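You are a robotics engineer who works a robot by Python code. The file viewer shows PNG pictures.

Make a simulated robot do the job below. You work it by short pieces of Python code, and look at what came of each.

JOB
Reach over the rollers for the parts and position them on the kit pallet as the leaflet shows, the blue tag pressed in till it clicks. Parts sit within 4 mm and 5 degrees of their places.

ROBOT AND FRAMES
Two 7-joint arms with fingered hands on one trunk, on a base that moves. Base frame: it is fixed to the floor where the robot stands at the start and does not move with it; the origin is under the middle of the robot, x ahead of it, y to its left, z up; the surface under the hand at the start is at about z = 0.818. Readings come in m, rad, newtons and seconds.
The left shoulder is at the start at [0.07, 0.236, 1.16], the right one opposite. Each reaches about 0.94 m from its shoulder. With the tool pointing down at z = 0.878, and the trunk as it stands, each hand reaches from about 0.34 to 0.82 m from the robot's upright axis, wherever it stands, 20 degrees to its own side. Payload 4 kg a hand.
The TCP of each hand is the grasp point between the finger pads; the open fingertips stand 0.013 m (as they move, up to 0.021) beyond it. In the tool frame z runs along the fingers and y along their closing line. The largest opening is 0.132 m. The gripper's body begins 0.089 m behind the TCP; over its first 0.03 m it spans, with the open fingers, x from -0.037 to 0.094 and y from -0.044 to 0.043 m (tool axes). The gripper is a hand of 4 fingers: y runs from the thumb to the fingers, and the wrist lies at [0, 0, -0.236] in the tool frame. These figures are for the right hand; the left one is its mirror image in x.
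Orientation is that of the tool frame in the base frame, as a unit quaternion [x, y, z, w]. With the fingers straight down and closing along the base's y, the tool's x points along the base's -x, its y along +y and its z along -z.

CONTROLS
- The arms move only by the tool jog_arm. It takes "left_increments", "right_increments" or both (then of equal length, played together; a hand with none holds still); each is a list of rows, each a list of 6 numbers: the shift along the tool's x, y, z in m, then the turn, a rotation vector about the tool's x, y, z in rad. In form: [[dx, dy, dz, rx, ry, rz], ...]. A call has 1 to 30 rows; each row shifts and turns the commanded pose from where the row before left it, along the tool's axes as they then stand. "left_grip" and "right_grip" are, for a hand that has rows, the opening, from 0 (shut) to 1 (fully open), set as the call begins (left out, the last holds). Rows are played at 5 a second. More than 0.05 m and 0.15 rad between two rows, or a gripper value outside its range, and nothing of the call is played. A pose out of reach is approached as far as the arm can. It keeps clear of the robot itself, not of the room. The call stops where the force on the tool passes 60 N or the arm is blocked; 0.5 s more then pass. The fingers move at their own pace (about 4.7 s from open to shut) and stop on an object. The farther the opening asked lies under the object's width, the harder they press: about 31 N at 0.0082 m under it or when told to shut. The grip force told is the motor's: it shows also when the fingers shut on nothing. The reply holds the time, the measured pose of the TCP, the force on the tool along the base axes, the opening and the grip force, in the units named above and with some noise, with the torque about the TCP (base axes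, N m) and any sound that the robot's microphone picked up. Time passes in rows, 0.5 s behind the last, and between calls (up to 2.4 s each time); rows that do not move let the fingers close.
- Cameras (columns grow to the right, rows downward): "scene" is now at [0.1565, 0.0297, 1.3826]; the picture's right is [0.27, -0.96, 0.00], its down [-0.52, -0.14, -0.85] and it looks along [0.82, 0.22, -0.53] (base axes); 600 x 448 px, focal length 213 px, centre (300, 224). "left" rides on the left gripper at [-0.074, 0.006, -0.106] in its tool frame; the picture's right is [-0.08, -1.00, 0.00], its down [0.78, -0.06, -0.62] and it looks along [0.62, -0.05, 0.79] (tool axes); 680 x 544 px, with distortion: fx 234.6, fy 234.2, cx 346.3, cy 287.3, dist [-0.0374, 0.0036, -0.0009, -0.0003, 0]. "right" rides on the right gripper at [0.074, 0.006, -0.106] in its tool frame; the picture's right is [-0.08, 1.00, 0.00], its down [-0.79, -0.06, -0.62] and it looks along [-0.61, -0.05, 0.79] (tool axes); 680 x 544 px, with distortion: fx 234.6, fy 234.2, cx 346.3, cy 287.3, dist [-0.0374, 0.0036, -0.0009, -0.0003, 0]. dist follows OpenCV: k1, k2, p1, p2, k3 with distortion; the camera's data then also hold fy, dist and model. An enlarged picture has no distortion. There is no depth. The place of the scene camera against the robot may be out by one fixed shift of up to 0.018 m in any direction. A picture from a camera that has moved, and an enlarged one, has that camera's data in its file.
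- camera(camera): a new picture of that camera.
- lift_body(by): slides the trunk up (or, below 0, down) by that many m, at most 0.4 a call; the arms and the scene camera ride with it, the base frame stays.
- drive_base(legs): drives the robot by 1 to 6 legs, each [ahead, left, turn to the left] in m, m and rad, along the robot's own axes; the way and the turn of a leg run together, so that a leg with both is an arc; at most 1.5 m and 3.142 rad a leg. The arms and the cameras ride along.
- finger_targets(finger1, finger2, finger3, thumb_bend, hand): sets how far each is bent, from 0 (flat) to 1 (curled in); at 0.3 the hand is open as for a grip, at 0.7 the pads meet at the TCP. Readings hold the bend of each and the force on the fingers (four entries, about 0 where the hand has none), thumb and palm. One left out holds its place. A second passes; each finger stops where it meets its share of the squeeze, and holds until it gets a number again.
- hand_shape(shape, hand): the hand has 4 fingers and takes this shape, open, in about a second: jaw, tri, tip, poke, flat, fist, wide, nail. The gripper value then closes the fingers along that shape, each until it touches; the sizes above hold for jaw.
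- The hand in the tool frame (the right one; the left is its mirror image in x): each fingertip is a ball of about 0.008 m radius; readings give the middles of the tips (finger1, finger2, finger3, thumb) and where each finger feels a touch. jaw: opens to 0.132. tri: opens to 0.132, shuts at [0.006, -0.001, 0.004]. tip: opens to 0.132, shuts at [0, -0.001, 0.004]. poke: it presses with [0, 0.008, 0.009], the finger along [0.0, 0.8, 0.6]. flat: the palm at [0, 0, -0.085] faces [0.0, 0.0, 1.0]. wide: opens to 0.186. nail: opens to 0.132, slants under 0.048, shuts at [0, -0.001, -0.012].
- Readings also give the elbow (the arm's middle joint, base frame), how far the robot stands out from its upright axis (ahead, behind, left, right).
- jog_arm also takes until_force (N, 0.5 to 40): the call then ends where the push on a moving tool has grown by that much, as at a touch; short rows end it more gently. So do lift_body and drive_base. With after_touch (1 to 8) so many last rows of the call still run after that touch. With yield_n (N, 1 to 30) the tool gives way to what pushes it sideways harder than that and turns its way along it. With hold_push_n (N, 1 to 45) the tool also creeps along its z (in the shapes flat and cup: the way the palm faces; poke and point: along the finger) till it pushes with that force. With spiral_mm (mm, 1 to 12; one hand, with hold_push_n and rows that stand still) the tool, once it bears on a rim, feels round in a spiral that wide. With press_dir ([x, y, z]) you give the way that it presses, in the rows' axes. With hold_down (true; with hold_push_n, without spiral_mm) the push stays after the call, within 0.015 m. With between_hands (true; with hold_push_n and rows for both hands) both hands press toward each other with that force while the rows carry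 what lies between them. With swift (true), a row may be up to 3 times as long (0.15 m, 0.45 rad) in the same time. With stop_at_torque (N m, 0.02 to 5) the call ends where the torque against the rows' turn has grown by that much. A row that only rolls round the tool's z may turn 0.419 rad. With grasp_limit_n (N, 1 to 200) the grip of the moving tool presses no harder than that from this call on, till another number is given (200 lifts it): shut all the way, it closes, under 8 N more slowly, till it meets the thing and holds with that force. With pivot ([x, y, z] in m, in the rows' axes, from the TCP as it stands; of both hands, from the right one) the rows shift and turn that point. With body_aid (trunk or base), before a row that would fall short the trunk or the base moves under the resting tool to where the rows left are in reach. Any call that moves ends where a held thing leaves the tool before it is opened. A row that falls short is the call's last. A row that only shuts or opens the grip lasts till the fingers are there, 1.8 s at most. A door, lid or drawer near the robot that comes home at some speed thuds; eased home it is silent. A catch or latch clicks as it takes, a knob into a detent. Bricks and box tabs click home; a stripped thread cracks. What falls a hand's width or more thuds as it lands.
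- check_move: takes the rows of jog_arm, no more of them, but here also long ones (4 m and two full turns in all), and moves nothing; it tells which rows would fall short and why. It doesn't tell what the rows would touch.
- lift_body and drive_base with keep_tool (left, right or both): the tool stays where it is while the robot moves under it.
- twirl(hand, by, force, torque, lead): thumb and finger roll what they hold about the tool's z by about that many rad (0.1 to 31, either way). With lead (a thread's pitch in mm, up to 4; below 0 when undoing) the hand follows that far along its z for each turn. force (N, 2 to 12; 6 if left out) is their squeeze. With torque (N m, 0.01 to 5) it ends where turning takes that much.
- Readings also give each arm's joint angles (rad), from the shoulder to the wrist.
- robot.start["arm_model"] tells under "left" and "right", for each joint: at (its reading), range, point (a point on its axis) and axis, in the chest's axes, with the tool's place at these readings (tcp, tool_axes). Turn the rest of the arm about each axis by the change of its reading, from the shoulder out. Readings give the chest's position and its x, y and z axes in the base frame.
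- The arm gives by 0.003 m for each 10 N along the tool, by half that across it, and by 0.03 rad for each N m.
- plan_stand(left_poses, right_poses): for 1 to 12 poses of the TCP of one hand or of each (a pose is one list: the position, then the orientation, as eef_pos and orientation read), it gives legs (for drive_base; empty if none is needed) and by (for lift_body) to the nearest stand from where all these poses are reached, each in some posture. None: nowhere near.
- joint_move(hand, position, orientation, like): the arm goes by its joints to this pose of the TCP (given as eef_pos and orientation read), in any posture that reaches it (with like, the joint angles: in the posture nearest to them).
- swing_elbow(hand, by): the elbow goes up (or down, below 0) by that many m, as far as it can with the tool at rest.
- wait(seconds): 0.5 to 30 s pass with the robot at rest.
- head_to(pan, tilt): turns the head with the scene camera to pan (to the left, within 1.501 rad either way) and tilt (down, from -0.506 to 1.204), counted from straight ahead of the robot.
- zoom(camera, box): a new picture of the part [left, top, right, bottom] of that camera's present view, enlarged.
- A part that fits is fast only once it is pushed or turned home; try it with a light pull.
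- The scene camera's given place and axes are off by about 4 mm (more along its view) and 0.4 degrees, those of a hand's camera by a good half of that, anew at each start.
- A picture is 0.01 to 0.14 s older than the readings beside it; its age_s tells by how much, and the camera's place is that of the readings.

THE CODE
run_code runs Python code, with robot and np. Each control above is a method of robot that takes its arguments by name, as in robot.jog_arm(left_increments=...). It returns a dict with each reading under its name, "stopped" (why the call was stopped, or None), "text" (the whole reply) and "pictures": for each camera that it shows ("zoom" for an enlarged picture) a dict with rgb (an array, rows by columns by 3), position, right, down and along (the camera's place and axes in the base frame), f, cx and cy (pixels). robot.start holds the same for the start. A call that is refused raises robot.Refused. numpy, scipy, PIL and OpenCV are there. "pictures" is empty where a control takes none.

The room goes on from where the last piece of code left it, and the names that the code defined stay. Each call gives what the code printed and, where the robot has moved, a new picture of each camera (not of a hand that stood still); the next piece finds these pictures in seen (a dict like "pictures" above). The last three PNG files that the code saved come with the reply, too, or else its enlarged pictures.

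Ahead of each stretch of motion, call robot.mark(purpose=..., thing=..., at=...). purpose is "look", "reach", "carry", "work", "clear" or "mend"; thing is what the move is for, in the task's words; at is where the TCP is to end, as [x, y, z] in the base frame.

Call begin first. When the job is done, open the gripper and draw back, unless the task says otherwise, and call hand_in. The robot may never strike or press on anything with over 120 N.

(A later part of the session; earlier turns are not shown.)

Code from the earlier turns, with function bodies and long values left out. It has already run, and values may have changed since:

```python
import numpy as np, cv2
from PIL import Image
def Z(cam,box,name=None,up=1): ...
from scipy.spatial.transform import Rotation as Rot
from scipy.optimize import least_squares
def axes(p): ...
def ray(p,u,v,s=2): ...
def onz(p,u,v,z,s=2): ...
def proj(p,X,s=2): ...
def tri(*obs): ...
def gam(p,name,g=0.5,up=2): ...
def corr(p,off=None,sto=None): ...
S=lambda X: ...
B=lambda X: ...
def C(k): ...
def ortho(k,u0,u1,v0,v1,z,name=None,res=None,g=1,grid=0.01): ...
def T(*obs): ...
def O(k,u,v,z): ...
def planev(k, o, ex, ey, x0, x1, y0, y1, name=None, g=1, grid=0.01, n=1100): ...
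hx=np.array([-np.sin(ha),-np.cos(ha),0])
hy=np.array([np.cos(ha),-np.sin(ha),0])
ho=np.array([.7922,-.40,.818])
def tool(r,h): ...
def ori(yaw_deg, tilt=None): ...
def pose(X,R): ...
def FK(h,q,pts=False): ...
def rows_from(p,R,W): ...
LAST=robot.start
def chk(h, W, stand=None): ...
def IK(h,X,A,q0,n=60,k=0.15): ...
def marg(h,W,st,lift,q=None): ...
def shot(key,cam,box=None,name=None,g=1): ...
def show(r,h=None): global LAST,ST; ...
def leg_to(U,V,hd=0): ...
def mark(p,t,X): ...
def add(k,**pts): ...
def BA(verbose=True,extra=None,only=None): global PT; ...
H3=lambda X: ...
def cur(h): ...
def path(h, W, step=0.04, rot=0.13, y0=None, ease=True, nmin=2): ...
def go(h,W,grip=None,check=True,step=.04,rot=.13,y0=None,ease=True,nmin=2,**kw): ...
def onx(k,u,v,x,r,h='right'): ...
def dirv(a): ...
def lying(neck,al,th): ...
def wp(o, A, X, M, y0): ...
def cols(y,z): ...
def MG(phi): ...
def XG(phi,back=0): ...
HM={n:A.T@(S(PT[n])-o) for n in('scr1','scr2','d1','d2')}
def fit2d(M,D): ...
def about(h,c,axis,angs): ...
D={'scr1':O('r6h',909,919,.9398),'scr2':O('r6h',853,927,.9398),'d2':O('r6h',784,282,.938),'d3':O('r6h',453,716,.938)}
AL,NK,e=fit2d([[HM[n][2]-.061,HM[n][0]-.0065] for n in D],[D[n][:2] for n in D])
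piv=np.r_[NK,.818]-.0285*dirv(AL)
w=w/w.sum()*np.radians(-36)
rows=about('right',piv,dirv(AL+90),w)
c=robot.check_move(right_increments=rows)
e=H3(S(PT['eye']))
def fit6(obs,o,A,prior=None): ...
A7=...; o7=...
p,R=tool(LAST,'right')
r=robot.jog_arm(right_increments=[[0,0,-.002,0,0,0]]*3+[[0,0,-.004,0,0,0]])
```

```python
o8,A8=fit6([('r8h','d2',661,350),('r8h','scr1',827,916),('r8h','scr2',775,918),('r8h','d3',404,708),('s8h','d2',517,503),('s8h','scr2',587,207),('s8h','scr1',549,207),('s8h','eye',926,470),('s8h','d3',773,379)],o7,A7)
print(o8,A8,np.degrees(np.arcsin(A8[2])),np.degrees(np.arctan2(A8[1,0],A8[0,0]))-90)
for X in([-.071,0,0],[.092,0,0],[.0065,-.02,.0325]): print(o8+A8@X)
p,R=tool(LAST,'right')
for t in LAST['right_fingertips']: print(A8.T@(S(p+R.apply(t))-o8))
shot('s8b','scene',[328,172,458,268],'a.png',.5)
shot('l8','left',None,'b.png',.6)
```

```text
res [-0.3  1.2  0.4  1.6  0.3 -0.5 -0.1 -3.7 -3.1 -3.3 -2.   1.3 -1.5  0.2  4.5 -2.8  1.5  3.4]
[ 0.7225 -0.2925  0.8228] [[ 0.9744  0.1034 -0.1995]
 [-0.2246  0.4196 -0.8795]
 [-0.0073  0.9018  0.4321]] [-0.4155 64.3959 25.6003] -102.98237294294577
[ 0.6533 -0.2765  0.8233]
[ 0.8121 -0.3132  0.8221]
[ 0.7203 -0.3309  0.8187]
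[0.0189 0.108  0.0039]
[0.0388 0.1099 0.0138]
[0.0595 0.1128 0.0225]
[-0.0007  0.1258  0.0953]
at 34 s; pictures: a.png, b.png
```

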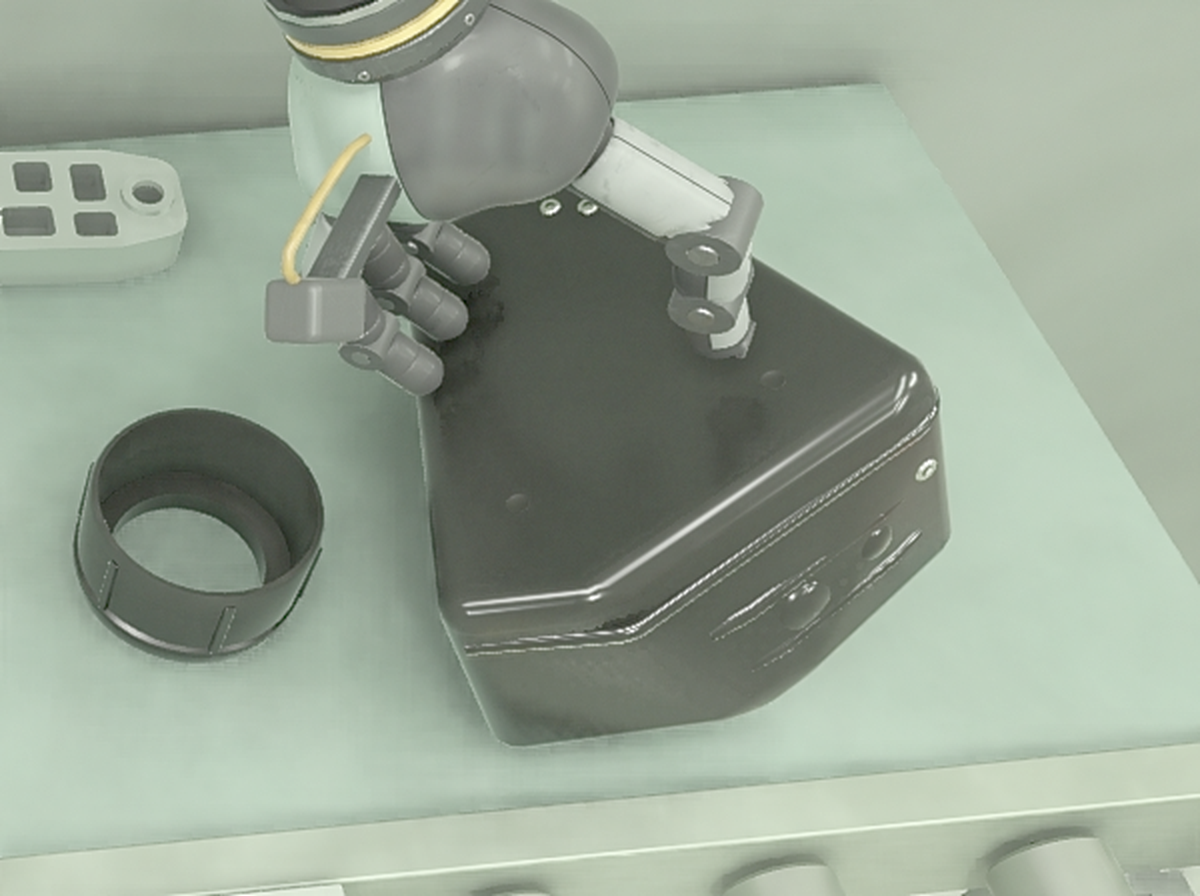

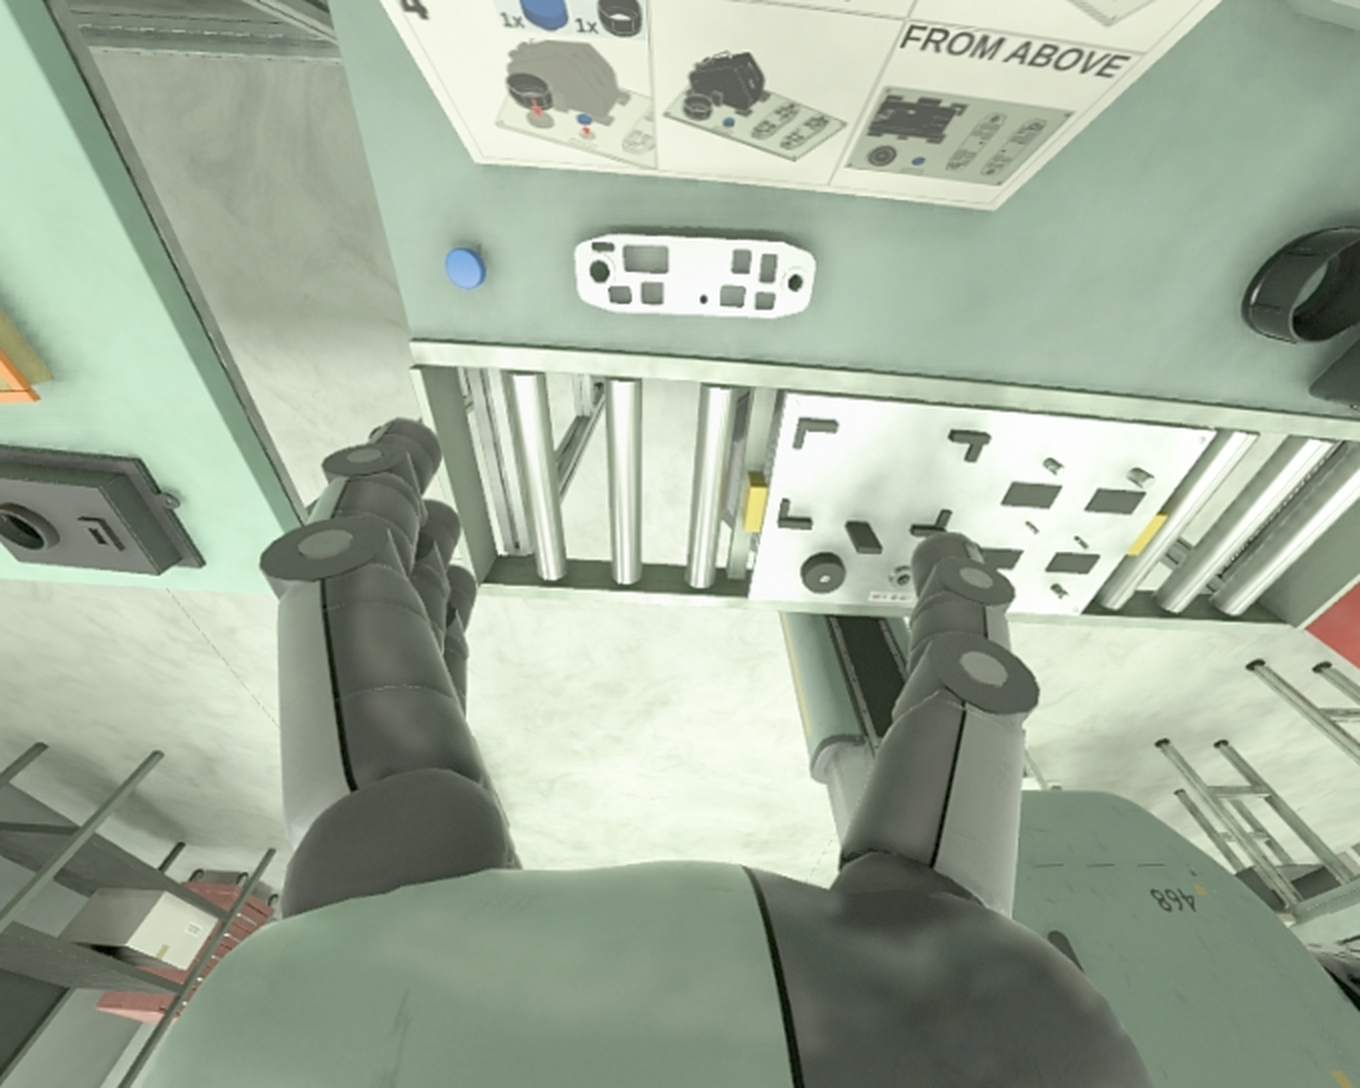

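```python
r=robot.jog_arm(right_increments=[[0,0,-.004,0,0,0],[0,-.002,-.005,0,0,0],[0,-.004,-.006,0,0,0]]); show(r,'right')
shot('s9h','scene',[328,172,458,268],'a.png',.5)
```

```text
t 35.1 stopped None [("right joints allow a turn about the tool's z of", [1.222, -4.712])]
  right [ 0.7427 -0.2877  0.9686] yaw -42.60 z [-0.1267 -0.5716 -0.8107] F [0.4, -0.3, 0.8] M [0.01, 0.0, 0.0] w 0.0745 0.1 [0.0, 0.0, 0.0, 0.0, 0.1, 0.1] q [2.032, 0.169, -2.503, 1.611, -1.386, 0.367, 1.792]
at 35 s; pictures: scene, right, a.png
```

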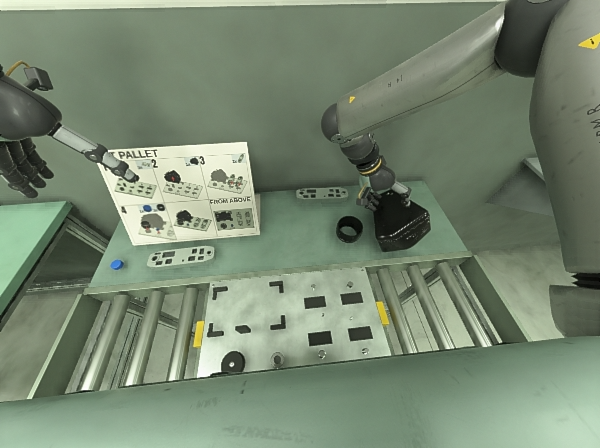

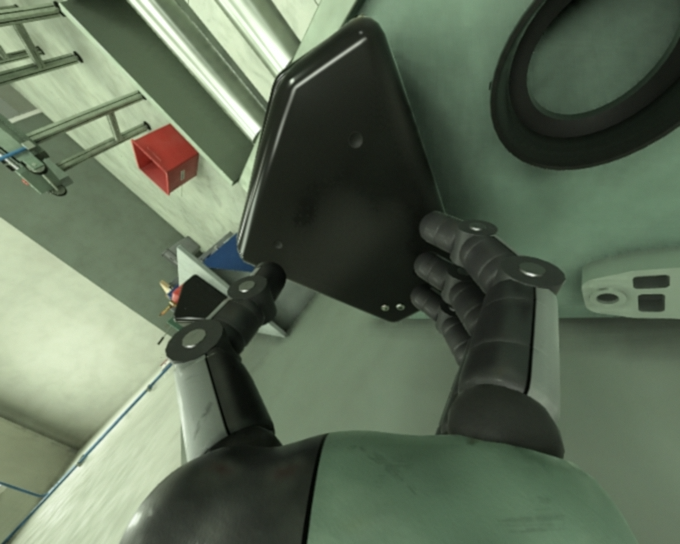

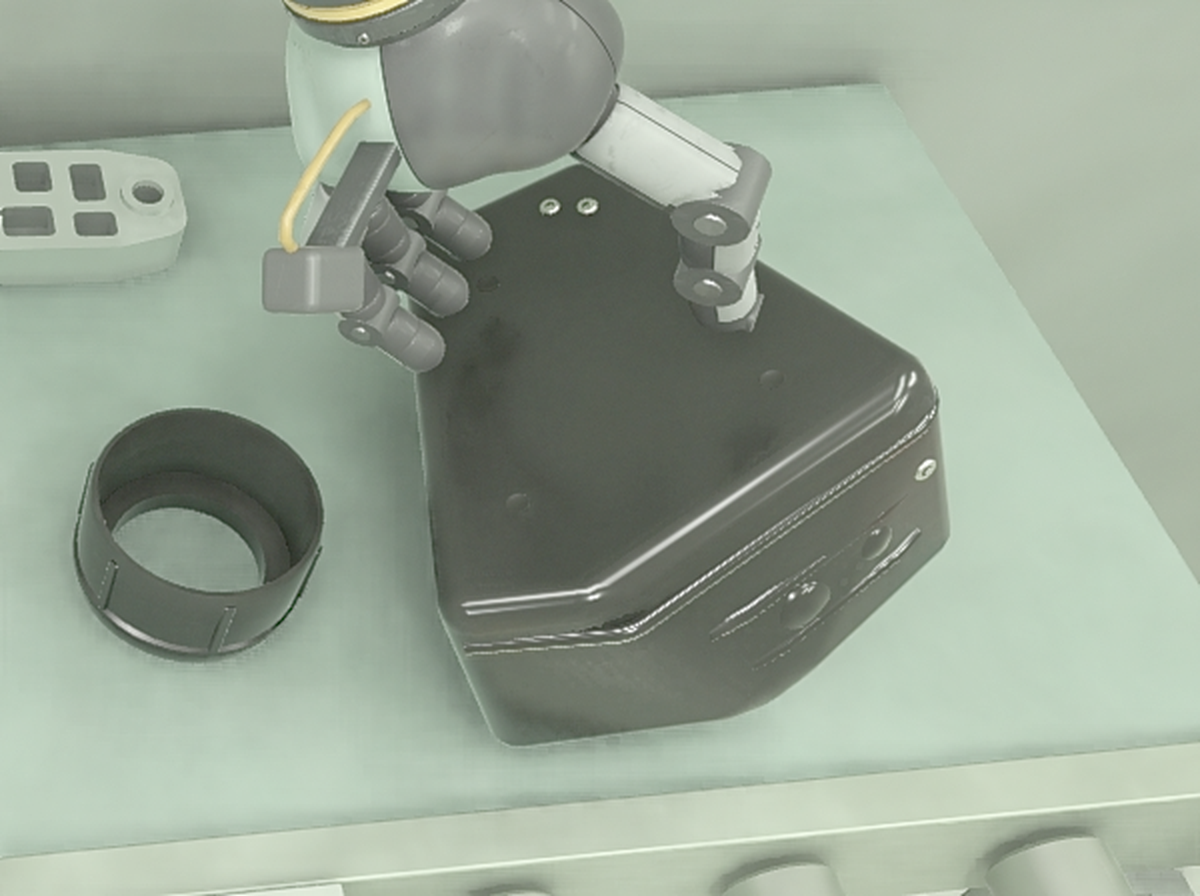

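```python
im=planev('s9h',o8+.1*A8[:,1],-A8[:,0],A8[:,2],-.125,.085,-.01,.17,None,.5); res=.21/1100
for phi,col in((6,(255,255,0)),):
    for t in ([.023,0,.005],[0,0,.005],[-.023,0,.005]):
        X=XG(phi)+MG(phi)@t; cv2.circle(im,(int((-X[0]+.125)/res),int((.17-X[2])/res)),int(.008/res),col,2)
for x in(-.019,.004,.027): cv2.circle(im,(int((-x+.125)/res),int((.17-.1216)/res)),int(.008/res),(255,0,0),2)
Image.fromarray(im).save('a.png')
from scipy.spatial import ConvexHull
HV=np.array([[x,0,h] for x,h in[(-.07,0),(.093,0),(.115,.058),(-.006,.16),(-.07,.088)]]+[[x,.1,h] for x,h in[(-.073,0),(.093,0),(.117,.058),(-.006,.162),(-.073,.045)]])
HE=ConvexHull(HV).equations
def handpts(w=.132):
    e=w/2+.008; L=[]
    for x in(-.023,0,.023): L+=[[x,e,.005],[x,e-.003,-.017],[x,.059,-.048],[x,.04,-.075]]
    L+=[[0,-e-.002,.004],[0,-e+.004,-.015],[0,-.056,-.047],[0,-.04,-.075],[.085,0,-.1],[0,0,-.093]]
    return np.array(L)
def sim(h,rows):
    p,R=tool(LAST,h); out=[]
    for r in rows:
        p=p+R.apply(r[:3]); R=R*Rot.from_rotvec(r[3:]); out.append((p,R))
    return out
PHI=6
def MB(b): return Rot.from_rotvec([np.radians(b-90),0,0]).as_matrix()@MG(PHI)
print(MB(0))
W=[wp(o8,A8,[.02,.142,.125],MB(28),-20),wp(o8,A8,[.02,.105,.178],MB(62),-10),wp(o8,A8,XG(PHI,.07),MB(90),-10)]
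for w in W: print(w)
rows=path('right',W,step=.03,rot=.12)
for p,R in sim('right',rows):
    X=S(p+R.apply(handpts())); Y=(X-o8)@A8
    print(S(p),'clear %.3f'%((Y@HE[:,:3].T+HE[:,3]).max(1).min()-.01),'z %.3f'%(X[:,2].min()-.828))
print(robot.check_move(right_increments=rows+[[0,0,.07,0,0,0]])['text'])
```

```text
[[-0.9945  0.     -0.1045]
 [ 0.1045  0.     -0.9945]
 [ 0.     -1.     -0.    ]]
(array([ 0.7317, -0.3473,  1.0047]), np.float64(-12.865304429338009), array([3.7713, 5.7158, 0.    ]))
(array([ 0.7173, -0.4095,  0.9942]), np.float64(-11.144325635614612), array([36.8649, -1.5406,  0.    ]))
(array([ 0.7106, -0.4313,  0.9452]), np.float64(-9.462647416931805), array([64.2277, -6.9078,  0.    ]))
[ 0.7424 -0.29    0.9721] clear 0.011 z 0.097
[ 0.7417 -0.2945  0.978 ] clear 0.019 z 0.106
[ 0.7407 -0.3007  0.9848] clear 0.027 z 0.118
[ 0.7395 -0.3078  0.9909] clear 0.029 z 0.130
[ 0.738  -0.3157  0.9961] clear 0.023 z 0.141
[ 0.7363 -0.3247  1.0004] clear 0.016 z 0.151
[ 0.7343 -0.3347  1.0034] clear 0.021 z 0.161
[ 0.7321 -0.3456  1.0047] clear 0.027 z 0.171
[ 0.7295 -0.358   1.0043] clear 0.033 z 0.162
[ 0.7264 -0.372   1.0029] clear 0.038 z 0.151
[ 0.7232 -0.3859  1.0007] clear 0.042 z 0.141
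[ 0.7202 -0.3985  0.998 ] clear 0.045 z 0.130
[ 0.7176 -0.4084  0.9947] clear 0.045 z 0.119
[ 0.7156 -0.4156  0.9891] clear 0.041 z 0.107
[ 0.7138 -0.422   0.9787] clear 0.036 z 0.091
[ 0.7122 -0.4271  0.965 ] clear 0.028 z 0.072
[ 0.7111 -0.4301  0.9526] clear 0.020 z 0.056
[ 0.7106 -0.4313  0.9452] clear 0.015 z 0.047
every row is in reach
right fingertips at the last pose, as now bent (base frame): [[0.763, -0.153, 0.956], [0.786, -0.15, 0.955], [0.809, -0.147, 0.954], [0.787, -0.191, 0.873]]
at 35 s; pictures: scene, a.png
```

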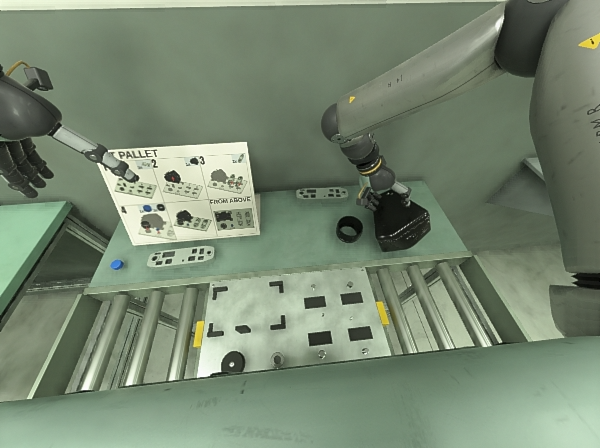

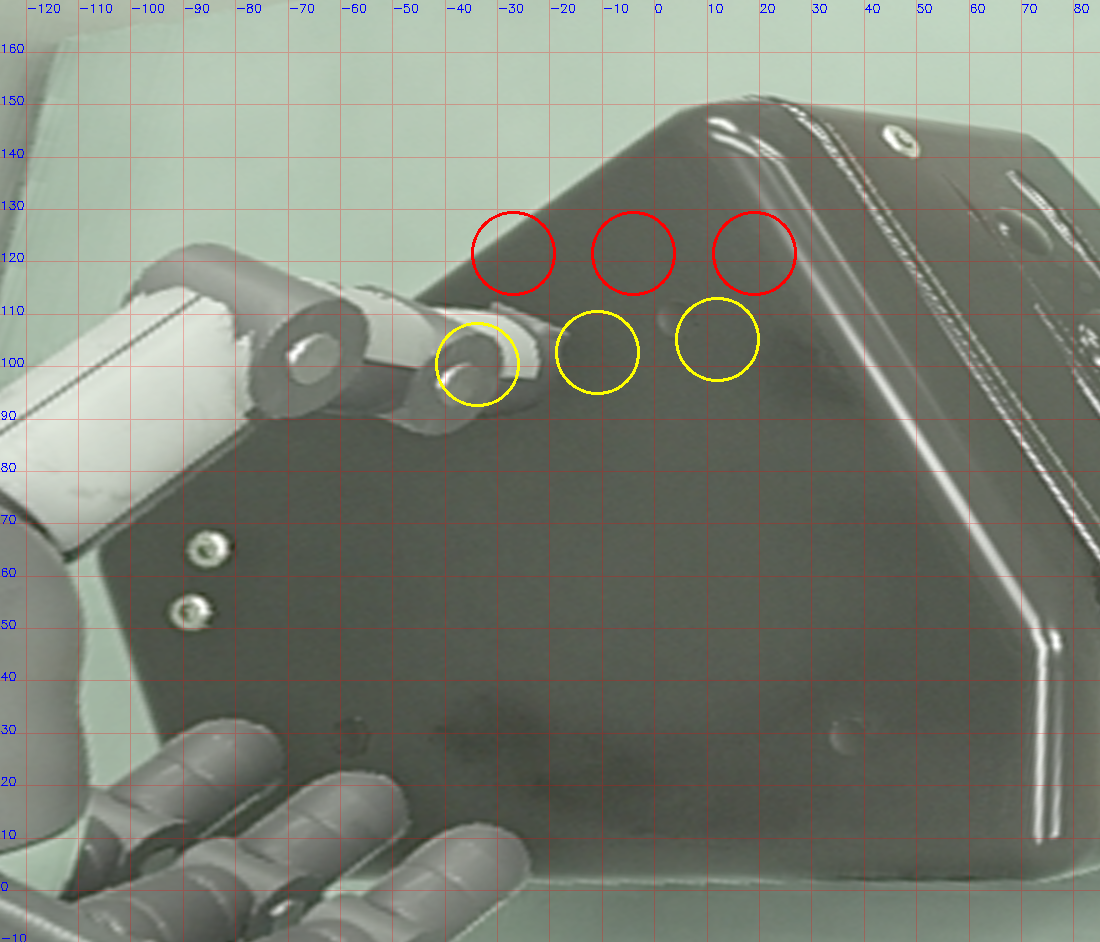

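```python
DX=np.array([-.002,0,0])
mark('mend','housing (black part)',wp(o8,A8,XG(PHI)+DX,MB(90),-10)[0])
W[-1]=wp(o8,A8,XG(PHI,.066)+DX,MB(90),-10)
go('right',W,step=.03,rot=.12,grip=1.0)
shot('r10h','right',[175,60,535,348],'a.png',.5)
shot('s10h','scene',[338,172,488,284],'b.png',.5)
planev('r10h',o8+.147*A8[:,2],A8[:,0],A8[:,1],-.1,.06,-.03,.13,'c.png',.5);
print(proj(C('r10h'),B(o8+A8@HM['eye'])))
```

```text
rows 18
every row is in reach
t 39.9 stopped None [("right joints allow a turn about the tool's z of", [3.316, -4.014])]
  right [ 0.7093 -0.429   0.9456] yaw -14.49 z [ 0.0963  0.897  -0.4314] F [-0.1, 0.6, 0.5] M [-0.01, -0.01, -0.04] w 0.1321 0.1 [0.0, 0.0, 0.0, 0.1, 0.0, 0.0] q [1.564, 1.204, -2.145, 1.073, -0.859, 1.382, 0.26]
[[688.1862 561.5514]]
at 40 s; pictures: scene, right, a.png, b.png, c.png
```

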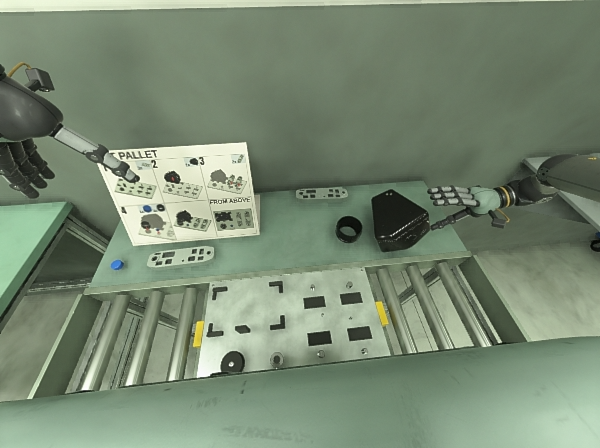

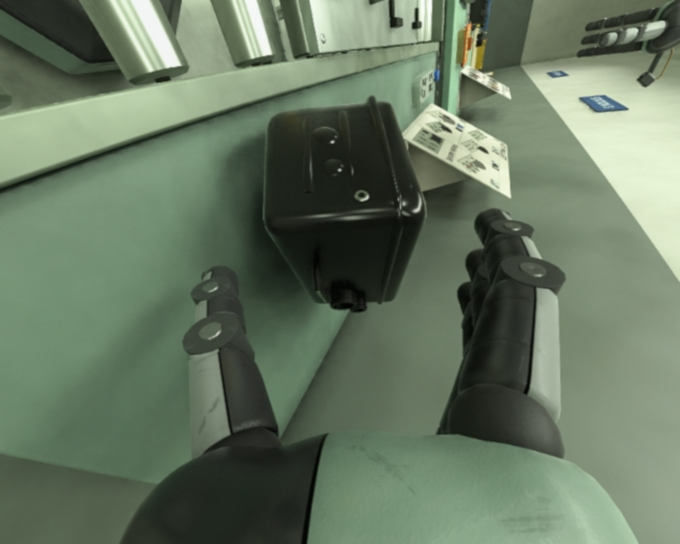

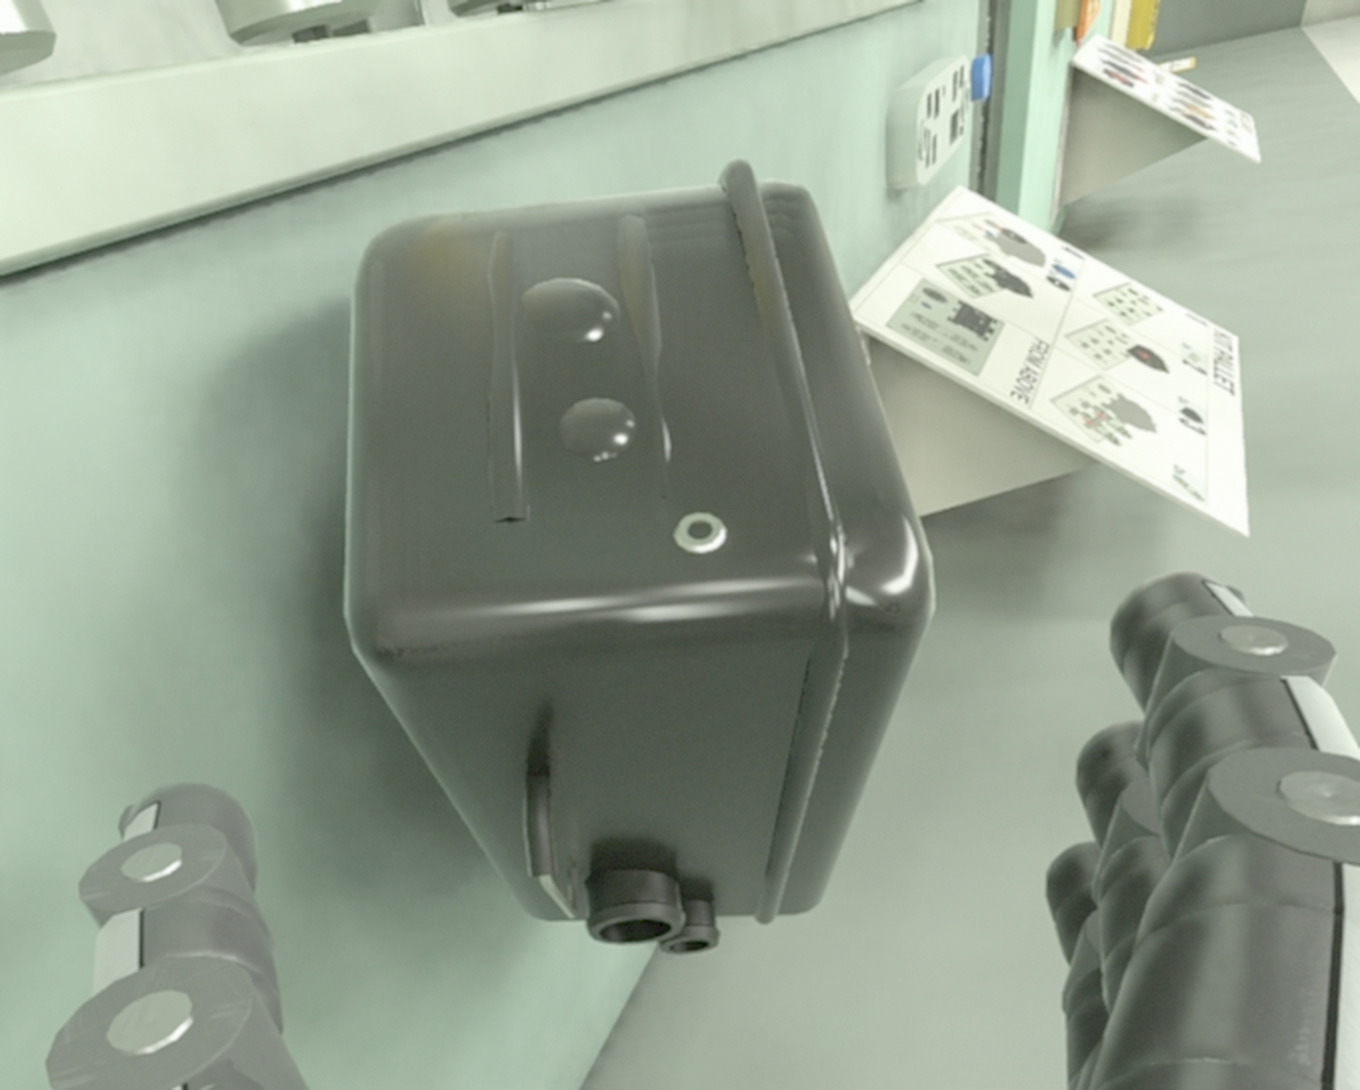

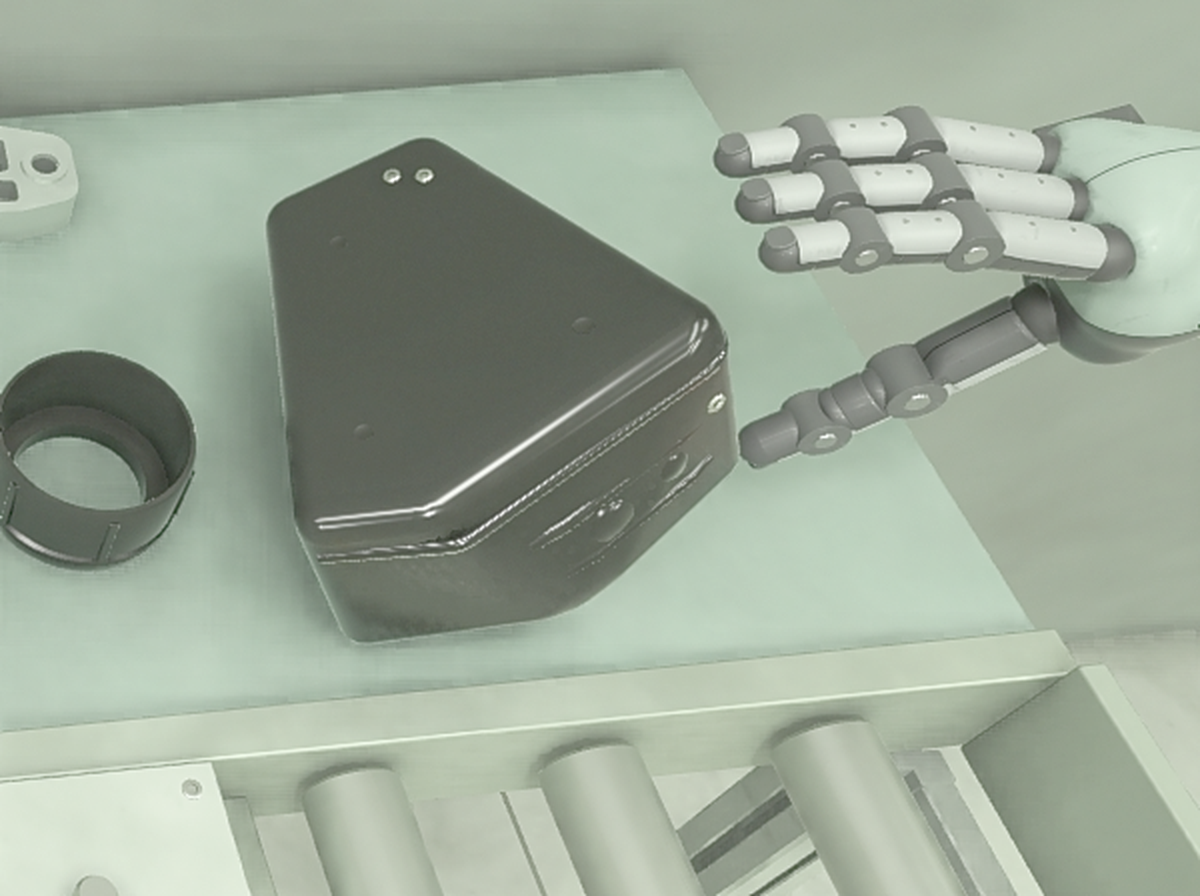

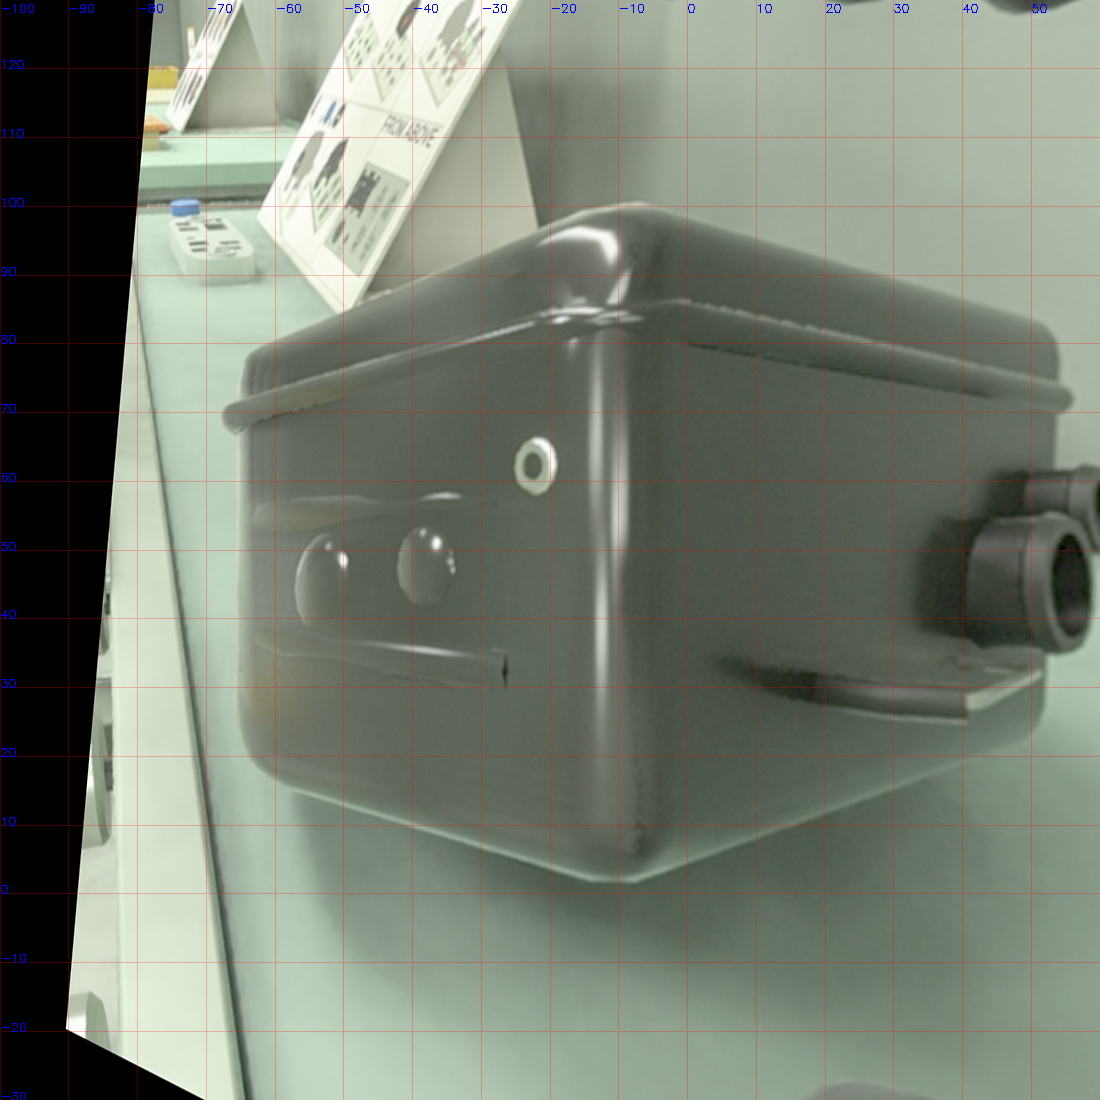

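```python
AS=np.array([hx,hy,[0,0,1]]).T; OS=ho-.0045*hy
for n,obs in dict(eye=[('r2h',727,621),('s1h',591,228),('r1h',571,809)],rib=[('r2h',492,595),('r1h',515,650),('s1h',603,328)],noz=[('r2h',646,1046),('s1h',972,425)],rib0=[('r2h',495,178),('r1h',945,540),('s1h',345,478)],pipe=[('r2h',528,1006),('r1h',110,622),('s1h',892,340)]).items():
    X,e=T(*obs); HM[n]=AS.T@(X-OS); print(n,HM[n],e)
o10,A10=fit6([('r10h','eye',700,532),('r10h','rib',511,519),('r10h','noz',634,927),('r10h','rib0',500,232),('r10h','pipe',542,876),('s10h','eye',716,403),('s10h','rib',711,460),('s10h','rib0',568,577)],o8,A8)
print(A8.T@(o10-o8),np.degrees(Rot.from_matrix(A8.T@A10).as_rotvec()),A8.T@(o10+A10@XG(PHI)-o8)-XG(PHI))
X,e=T(('r10h',700,532),('s10h',716,403)); print(A8.T@(X-o8),e)
planev('r2h',OS+.147*AS[:,2],AS[:,0],AS[:,1],-.1,.06,-.03,.13,'a.png',.5);
planev('s10h',o10+.1*A10[:,1],-A10[:,0],A10[:,2],-.125,.085,-.01,.17,'b.png',.5);
```

```text
eye [-0.0184  0.0601  0.1499] [0.0902 0.1368 0.0842]
rib [-0.0226  0.0299  0.1457] [0.0493 0.0477 0.092 ]
noz [0.0915 0.04   0.1032] [0.0484 0.0484]
rib0 [-0.0649  0.0313  0.0913] [0.5673 0.4232 0.476 ]
pipe [0.044  0.0249 0.1472] [0.1324 0.0413 0.1211]
res [ 0.6  0.3 -0.9  1.4 -0.8  1.6  1.7  0.1  1.7 -0.6 -1.8  3.7 -0.7  1.9  2.9  1.7]
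[-0.0026 -0.007   0.0016] [-3.6394 -0.2043  0.5604] [-0.0036 -0.0001 -0.0019]
[-0.0218  0.0626  0.1479] [0.724 0.724]
at 40 s; pictures: a.png, b.png
```

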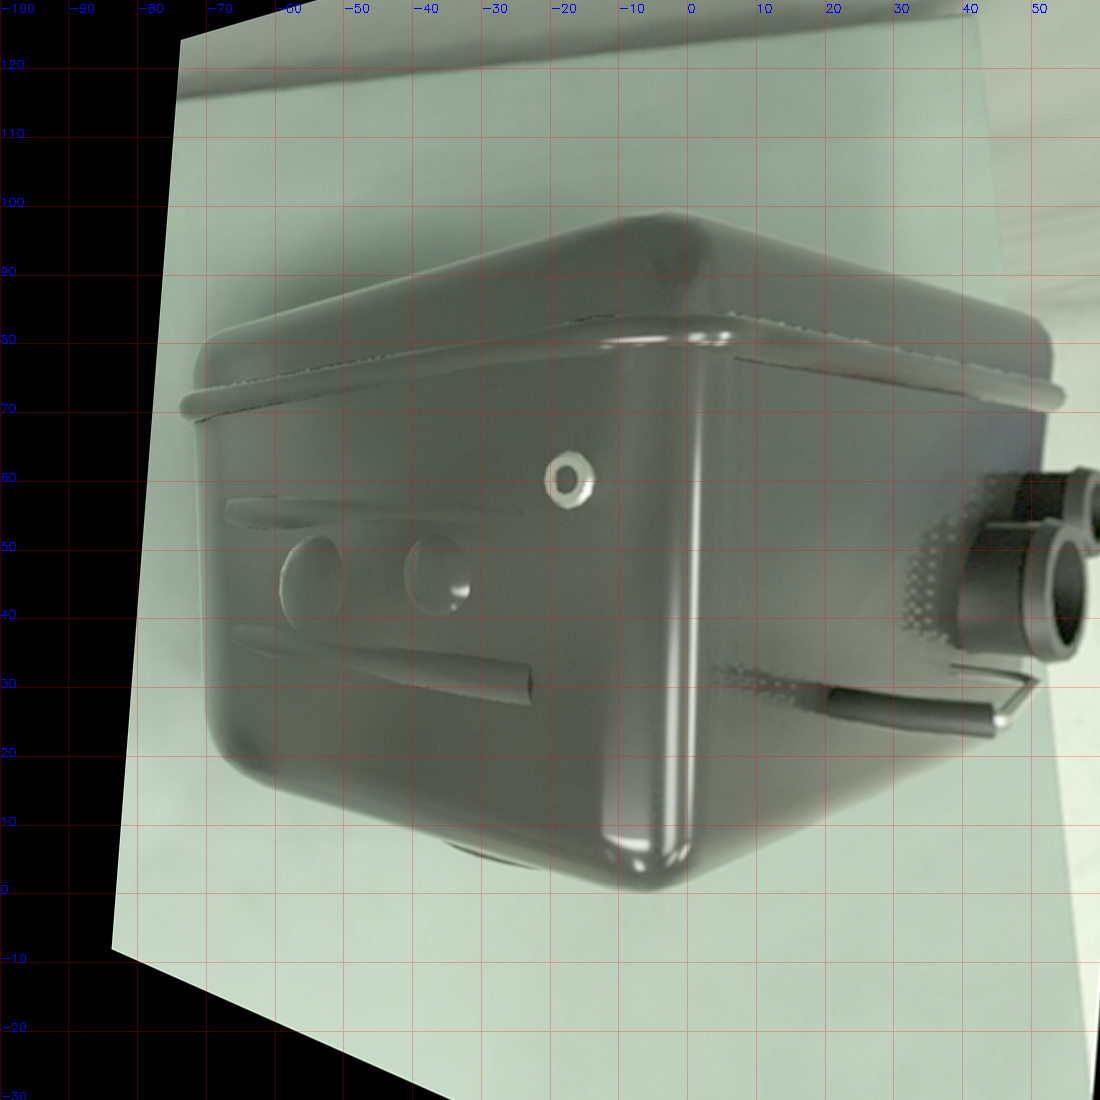

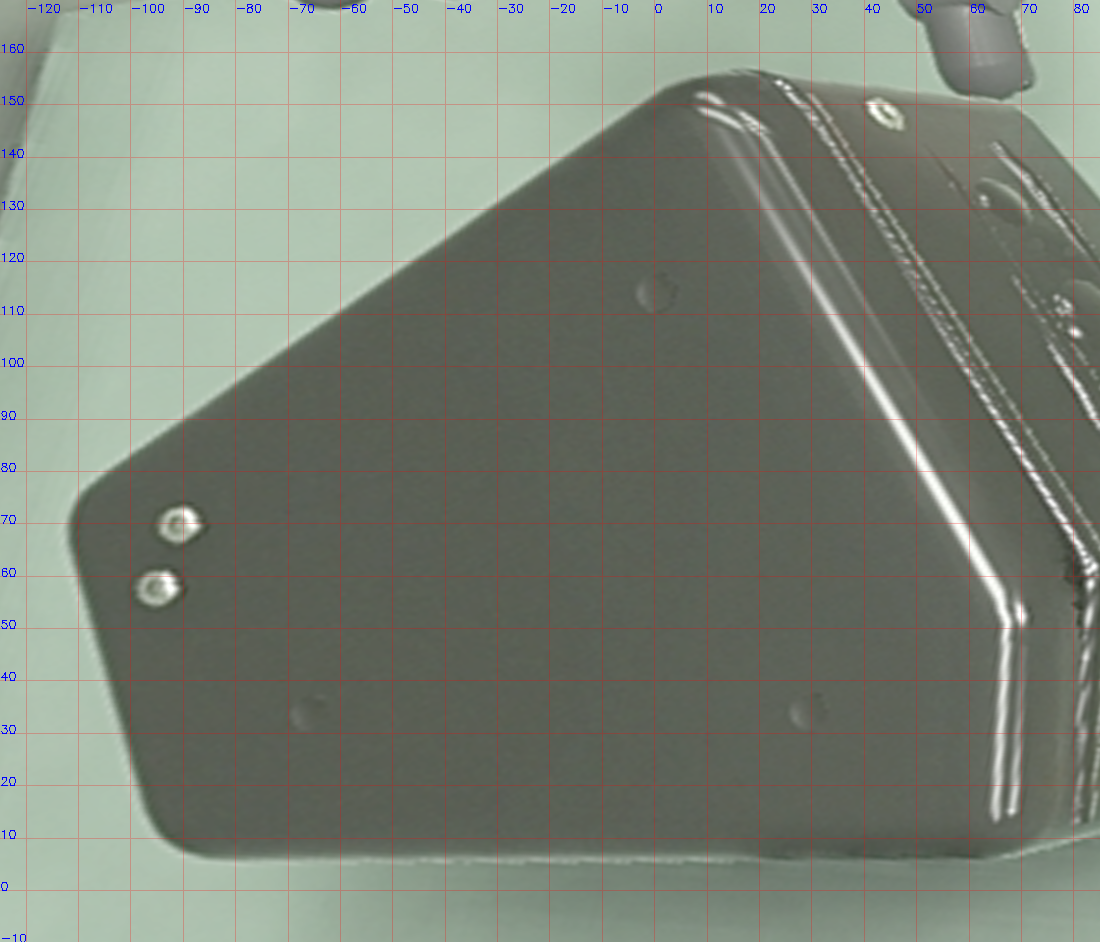

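```python
for n,obs in dict(d2=[('r8h',661,350),('s8h',517,503),('s10h',363,431)],scr1=[('r8h',827,916),('s8h',549,207),('s10h',392,176)],scr2=[('r8h',775,918),('s8h',587,207),('s10h',424,176)],d3=[('r8h',404,708),('s8h',773,379),('s10h',584,325)]).items():
    X,e=T(*obs); print(n,A10.T@(X-o10),A8.T@(X-o8),e)
ob,Ab=fit6([('r8h','d2',661,350),('r8h','scr1',827,916),('r8h','scr2',775,918),('r8h','d3',404,708),('s8h','d2',517,503),('s8h','scr2',587,207),('s8h','scr1',549,207),('s8h','d3',773,379)],o7,A7)
print(np.degrees(np.arcsin(Ab[2])),np.degrees(np.arcsin(A10[2])))
for X in([-.071,0,0],[.092,0,0],[.0065,-.02,.0325]): print(o10+A10@X)
```

```text
d2 [-0.0316  0.1033  0.0341] [-0.0353  0.098   0.029 ] [0.2617 0.1483 0.379 ]
scr1 [0.0925 0.1027 0.0577] [0.0886 0.1    0.0529] [0.0343 0.2919 0.2732]
scr2 [0.0884 0.1025 0.0697] [0.0845 0.1006 0.0649] [0.0053 0.1264 0.1231]
d3 [-0.0009  0.1011  0.1142] [-0.005   0.1011  0.1091] [0.1195 0.1175 0.0682]
res [ 0.9  0.7  0.1  0.6  0.2 -0.1 -1.2  0.2 -0.4  0.3 -1.4  0.8 -0.7  0.6  2.5  1. ]
[ 0.0361 62.2847 27.7152] [ 0.176  60.7592 29.2402]
[ 0.6497 -0.2803  0.8169]
[ 0.8085 -0.3167  0.8174]
[ 0.7167 -0.3348  0.8156]
at 40 s; pictures: none, as the robot has not moved
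```

```python
c0=np.array([0,.05,.14]); A11=A10@Rot.from_rotvec([np.radians(1.2),0,0]).as_matrix(); o11=o10+A10@c0-A11@c0
go('right',[wp(o11,A11,XG(PHI,.035),MG(PHI),-10),wp(o11,A11,XG(PHI),MG(PHI),-10)],step=.012)
r=robot.jog_arm(right_increments=[[0]*6]*3,right_grip=.0925/.132); show(r,'right'); print(r['right_fingertips'])
shot('r11h','right',[150,40,550,360],'a.png',.5)
shot('s11h','scene',[338,172,468,269],'b.png',.5)
```

```text
rows 8
every row is in reach
t 42.0 stopped None [('right_touch', [[0.024, 0.0516, -0.0453], None, None, None]), ("right joints allow a turn about the tool's z of", [2.967, -3.84])]
  right [ 0.714  -0.366   0.9159] yaw -12.73 z [ 0.0963  0.8795 -0.466 ] F [1.3, -1.4, 2.4] M [0.1, 0.03, 0.03] w 0.1314 0.1 [2.7, 0.0, 0.1, 0.1, 0.1, 0.0] q [1.361, 1.257, -1.871, 1.29, -0.731, 1.131, 0.433]
t 43.9 stopped None [('left_mean force', [0.04, 0.07, 0.04]), ('right_mean force', [-0.15, -1.57, 2.67]), ('right_touch', [[0.0237, 0.0504, -0.0468], [-0.0005, 0.05, 0.0064], [-0.0226, 0.05, 0.0057], [-0.0001, -0.0496, 0.005]]), ("right joints allow a turn about the tool's z of", [2.967, -3.84])]
  right [ 0.7137 -0.3658  0.9156] yaw -12.66 z [ 0.0939  0.8811 -0.4635] F [-0.6, -1.0, 2.9] M [0.0, 0.11, 0.03] w 0.1012 30.9 [12.0, 10.4, 11.1, 0.0, 30.0, 0.0] q [1.363, 1.255, -1.874, 1.29, -0.735, 1.131, 0.433]
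[[0.0239, 0.0639, 0.007], [0.0003, 0.0562, 0.0058], [-0.0227, 0.0557, 0.0063], [0.0003, -0.0561, 0.0049]]
at 44 s; pictures: scene, right, a.png, b.png
```

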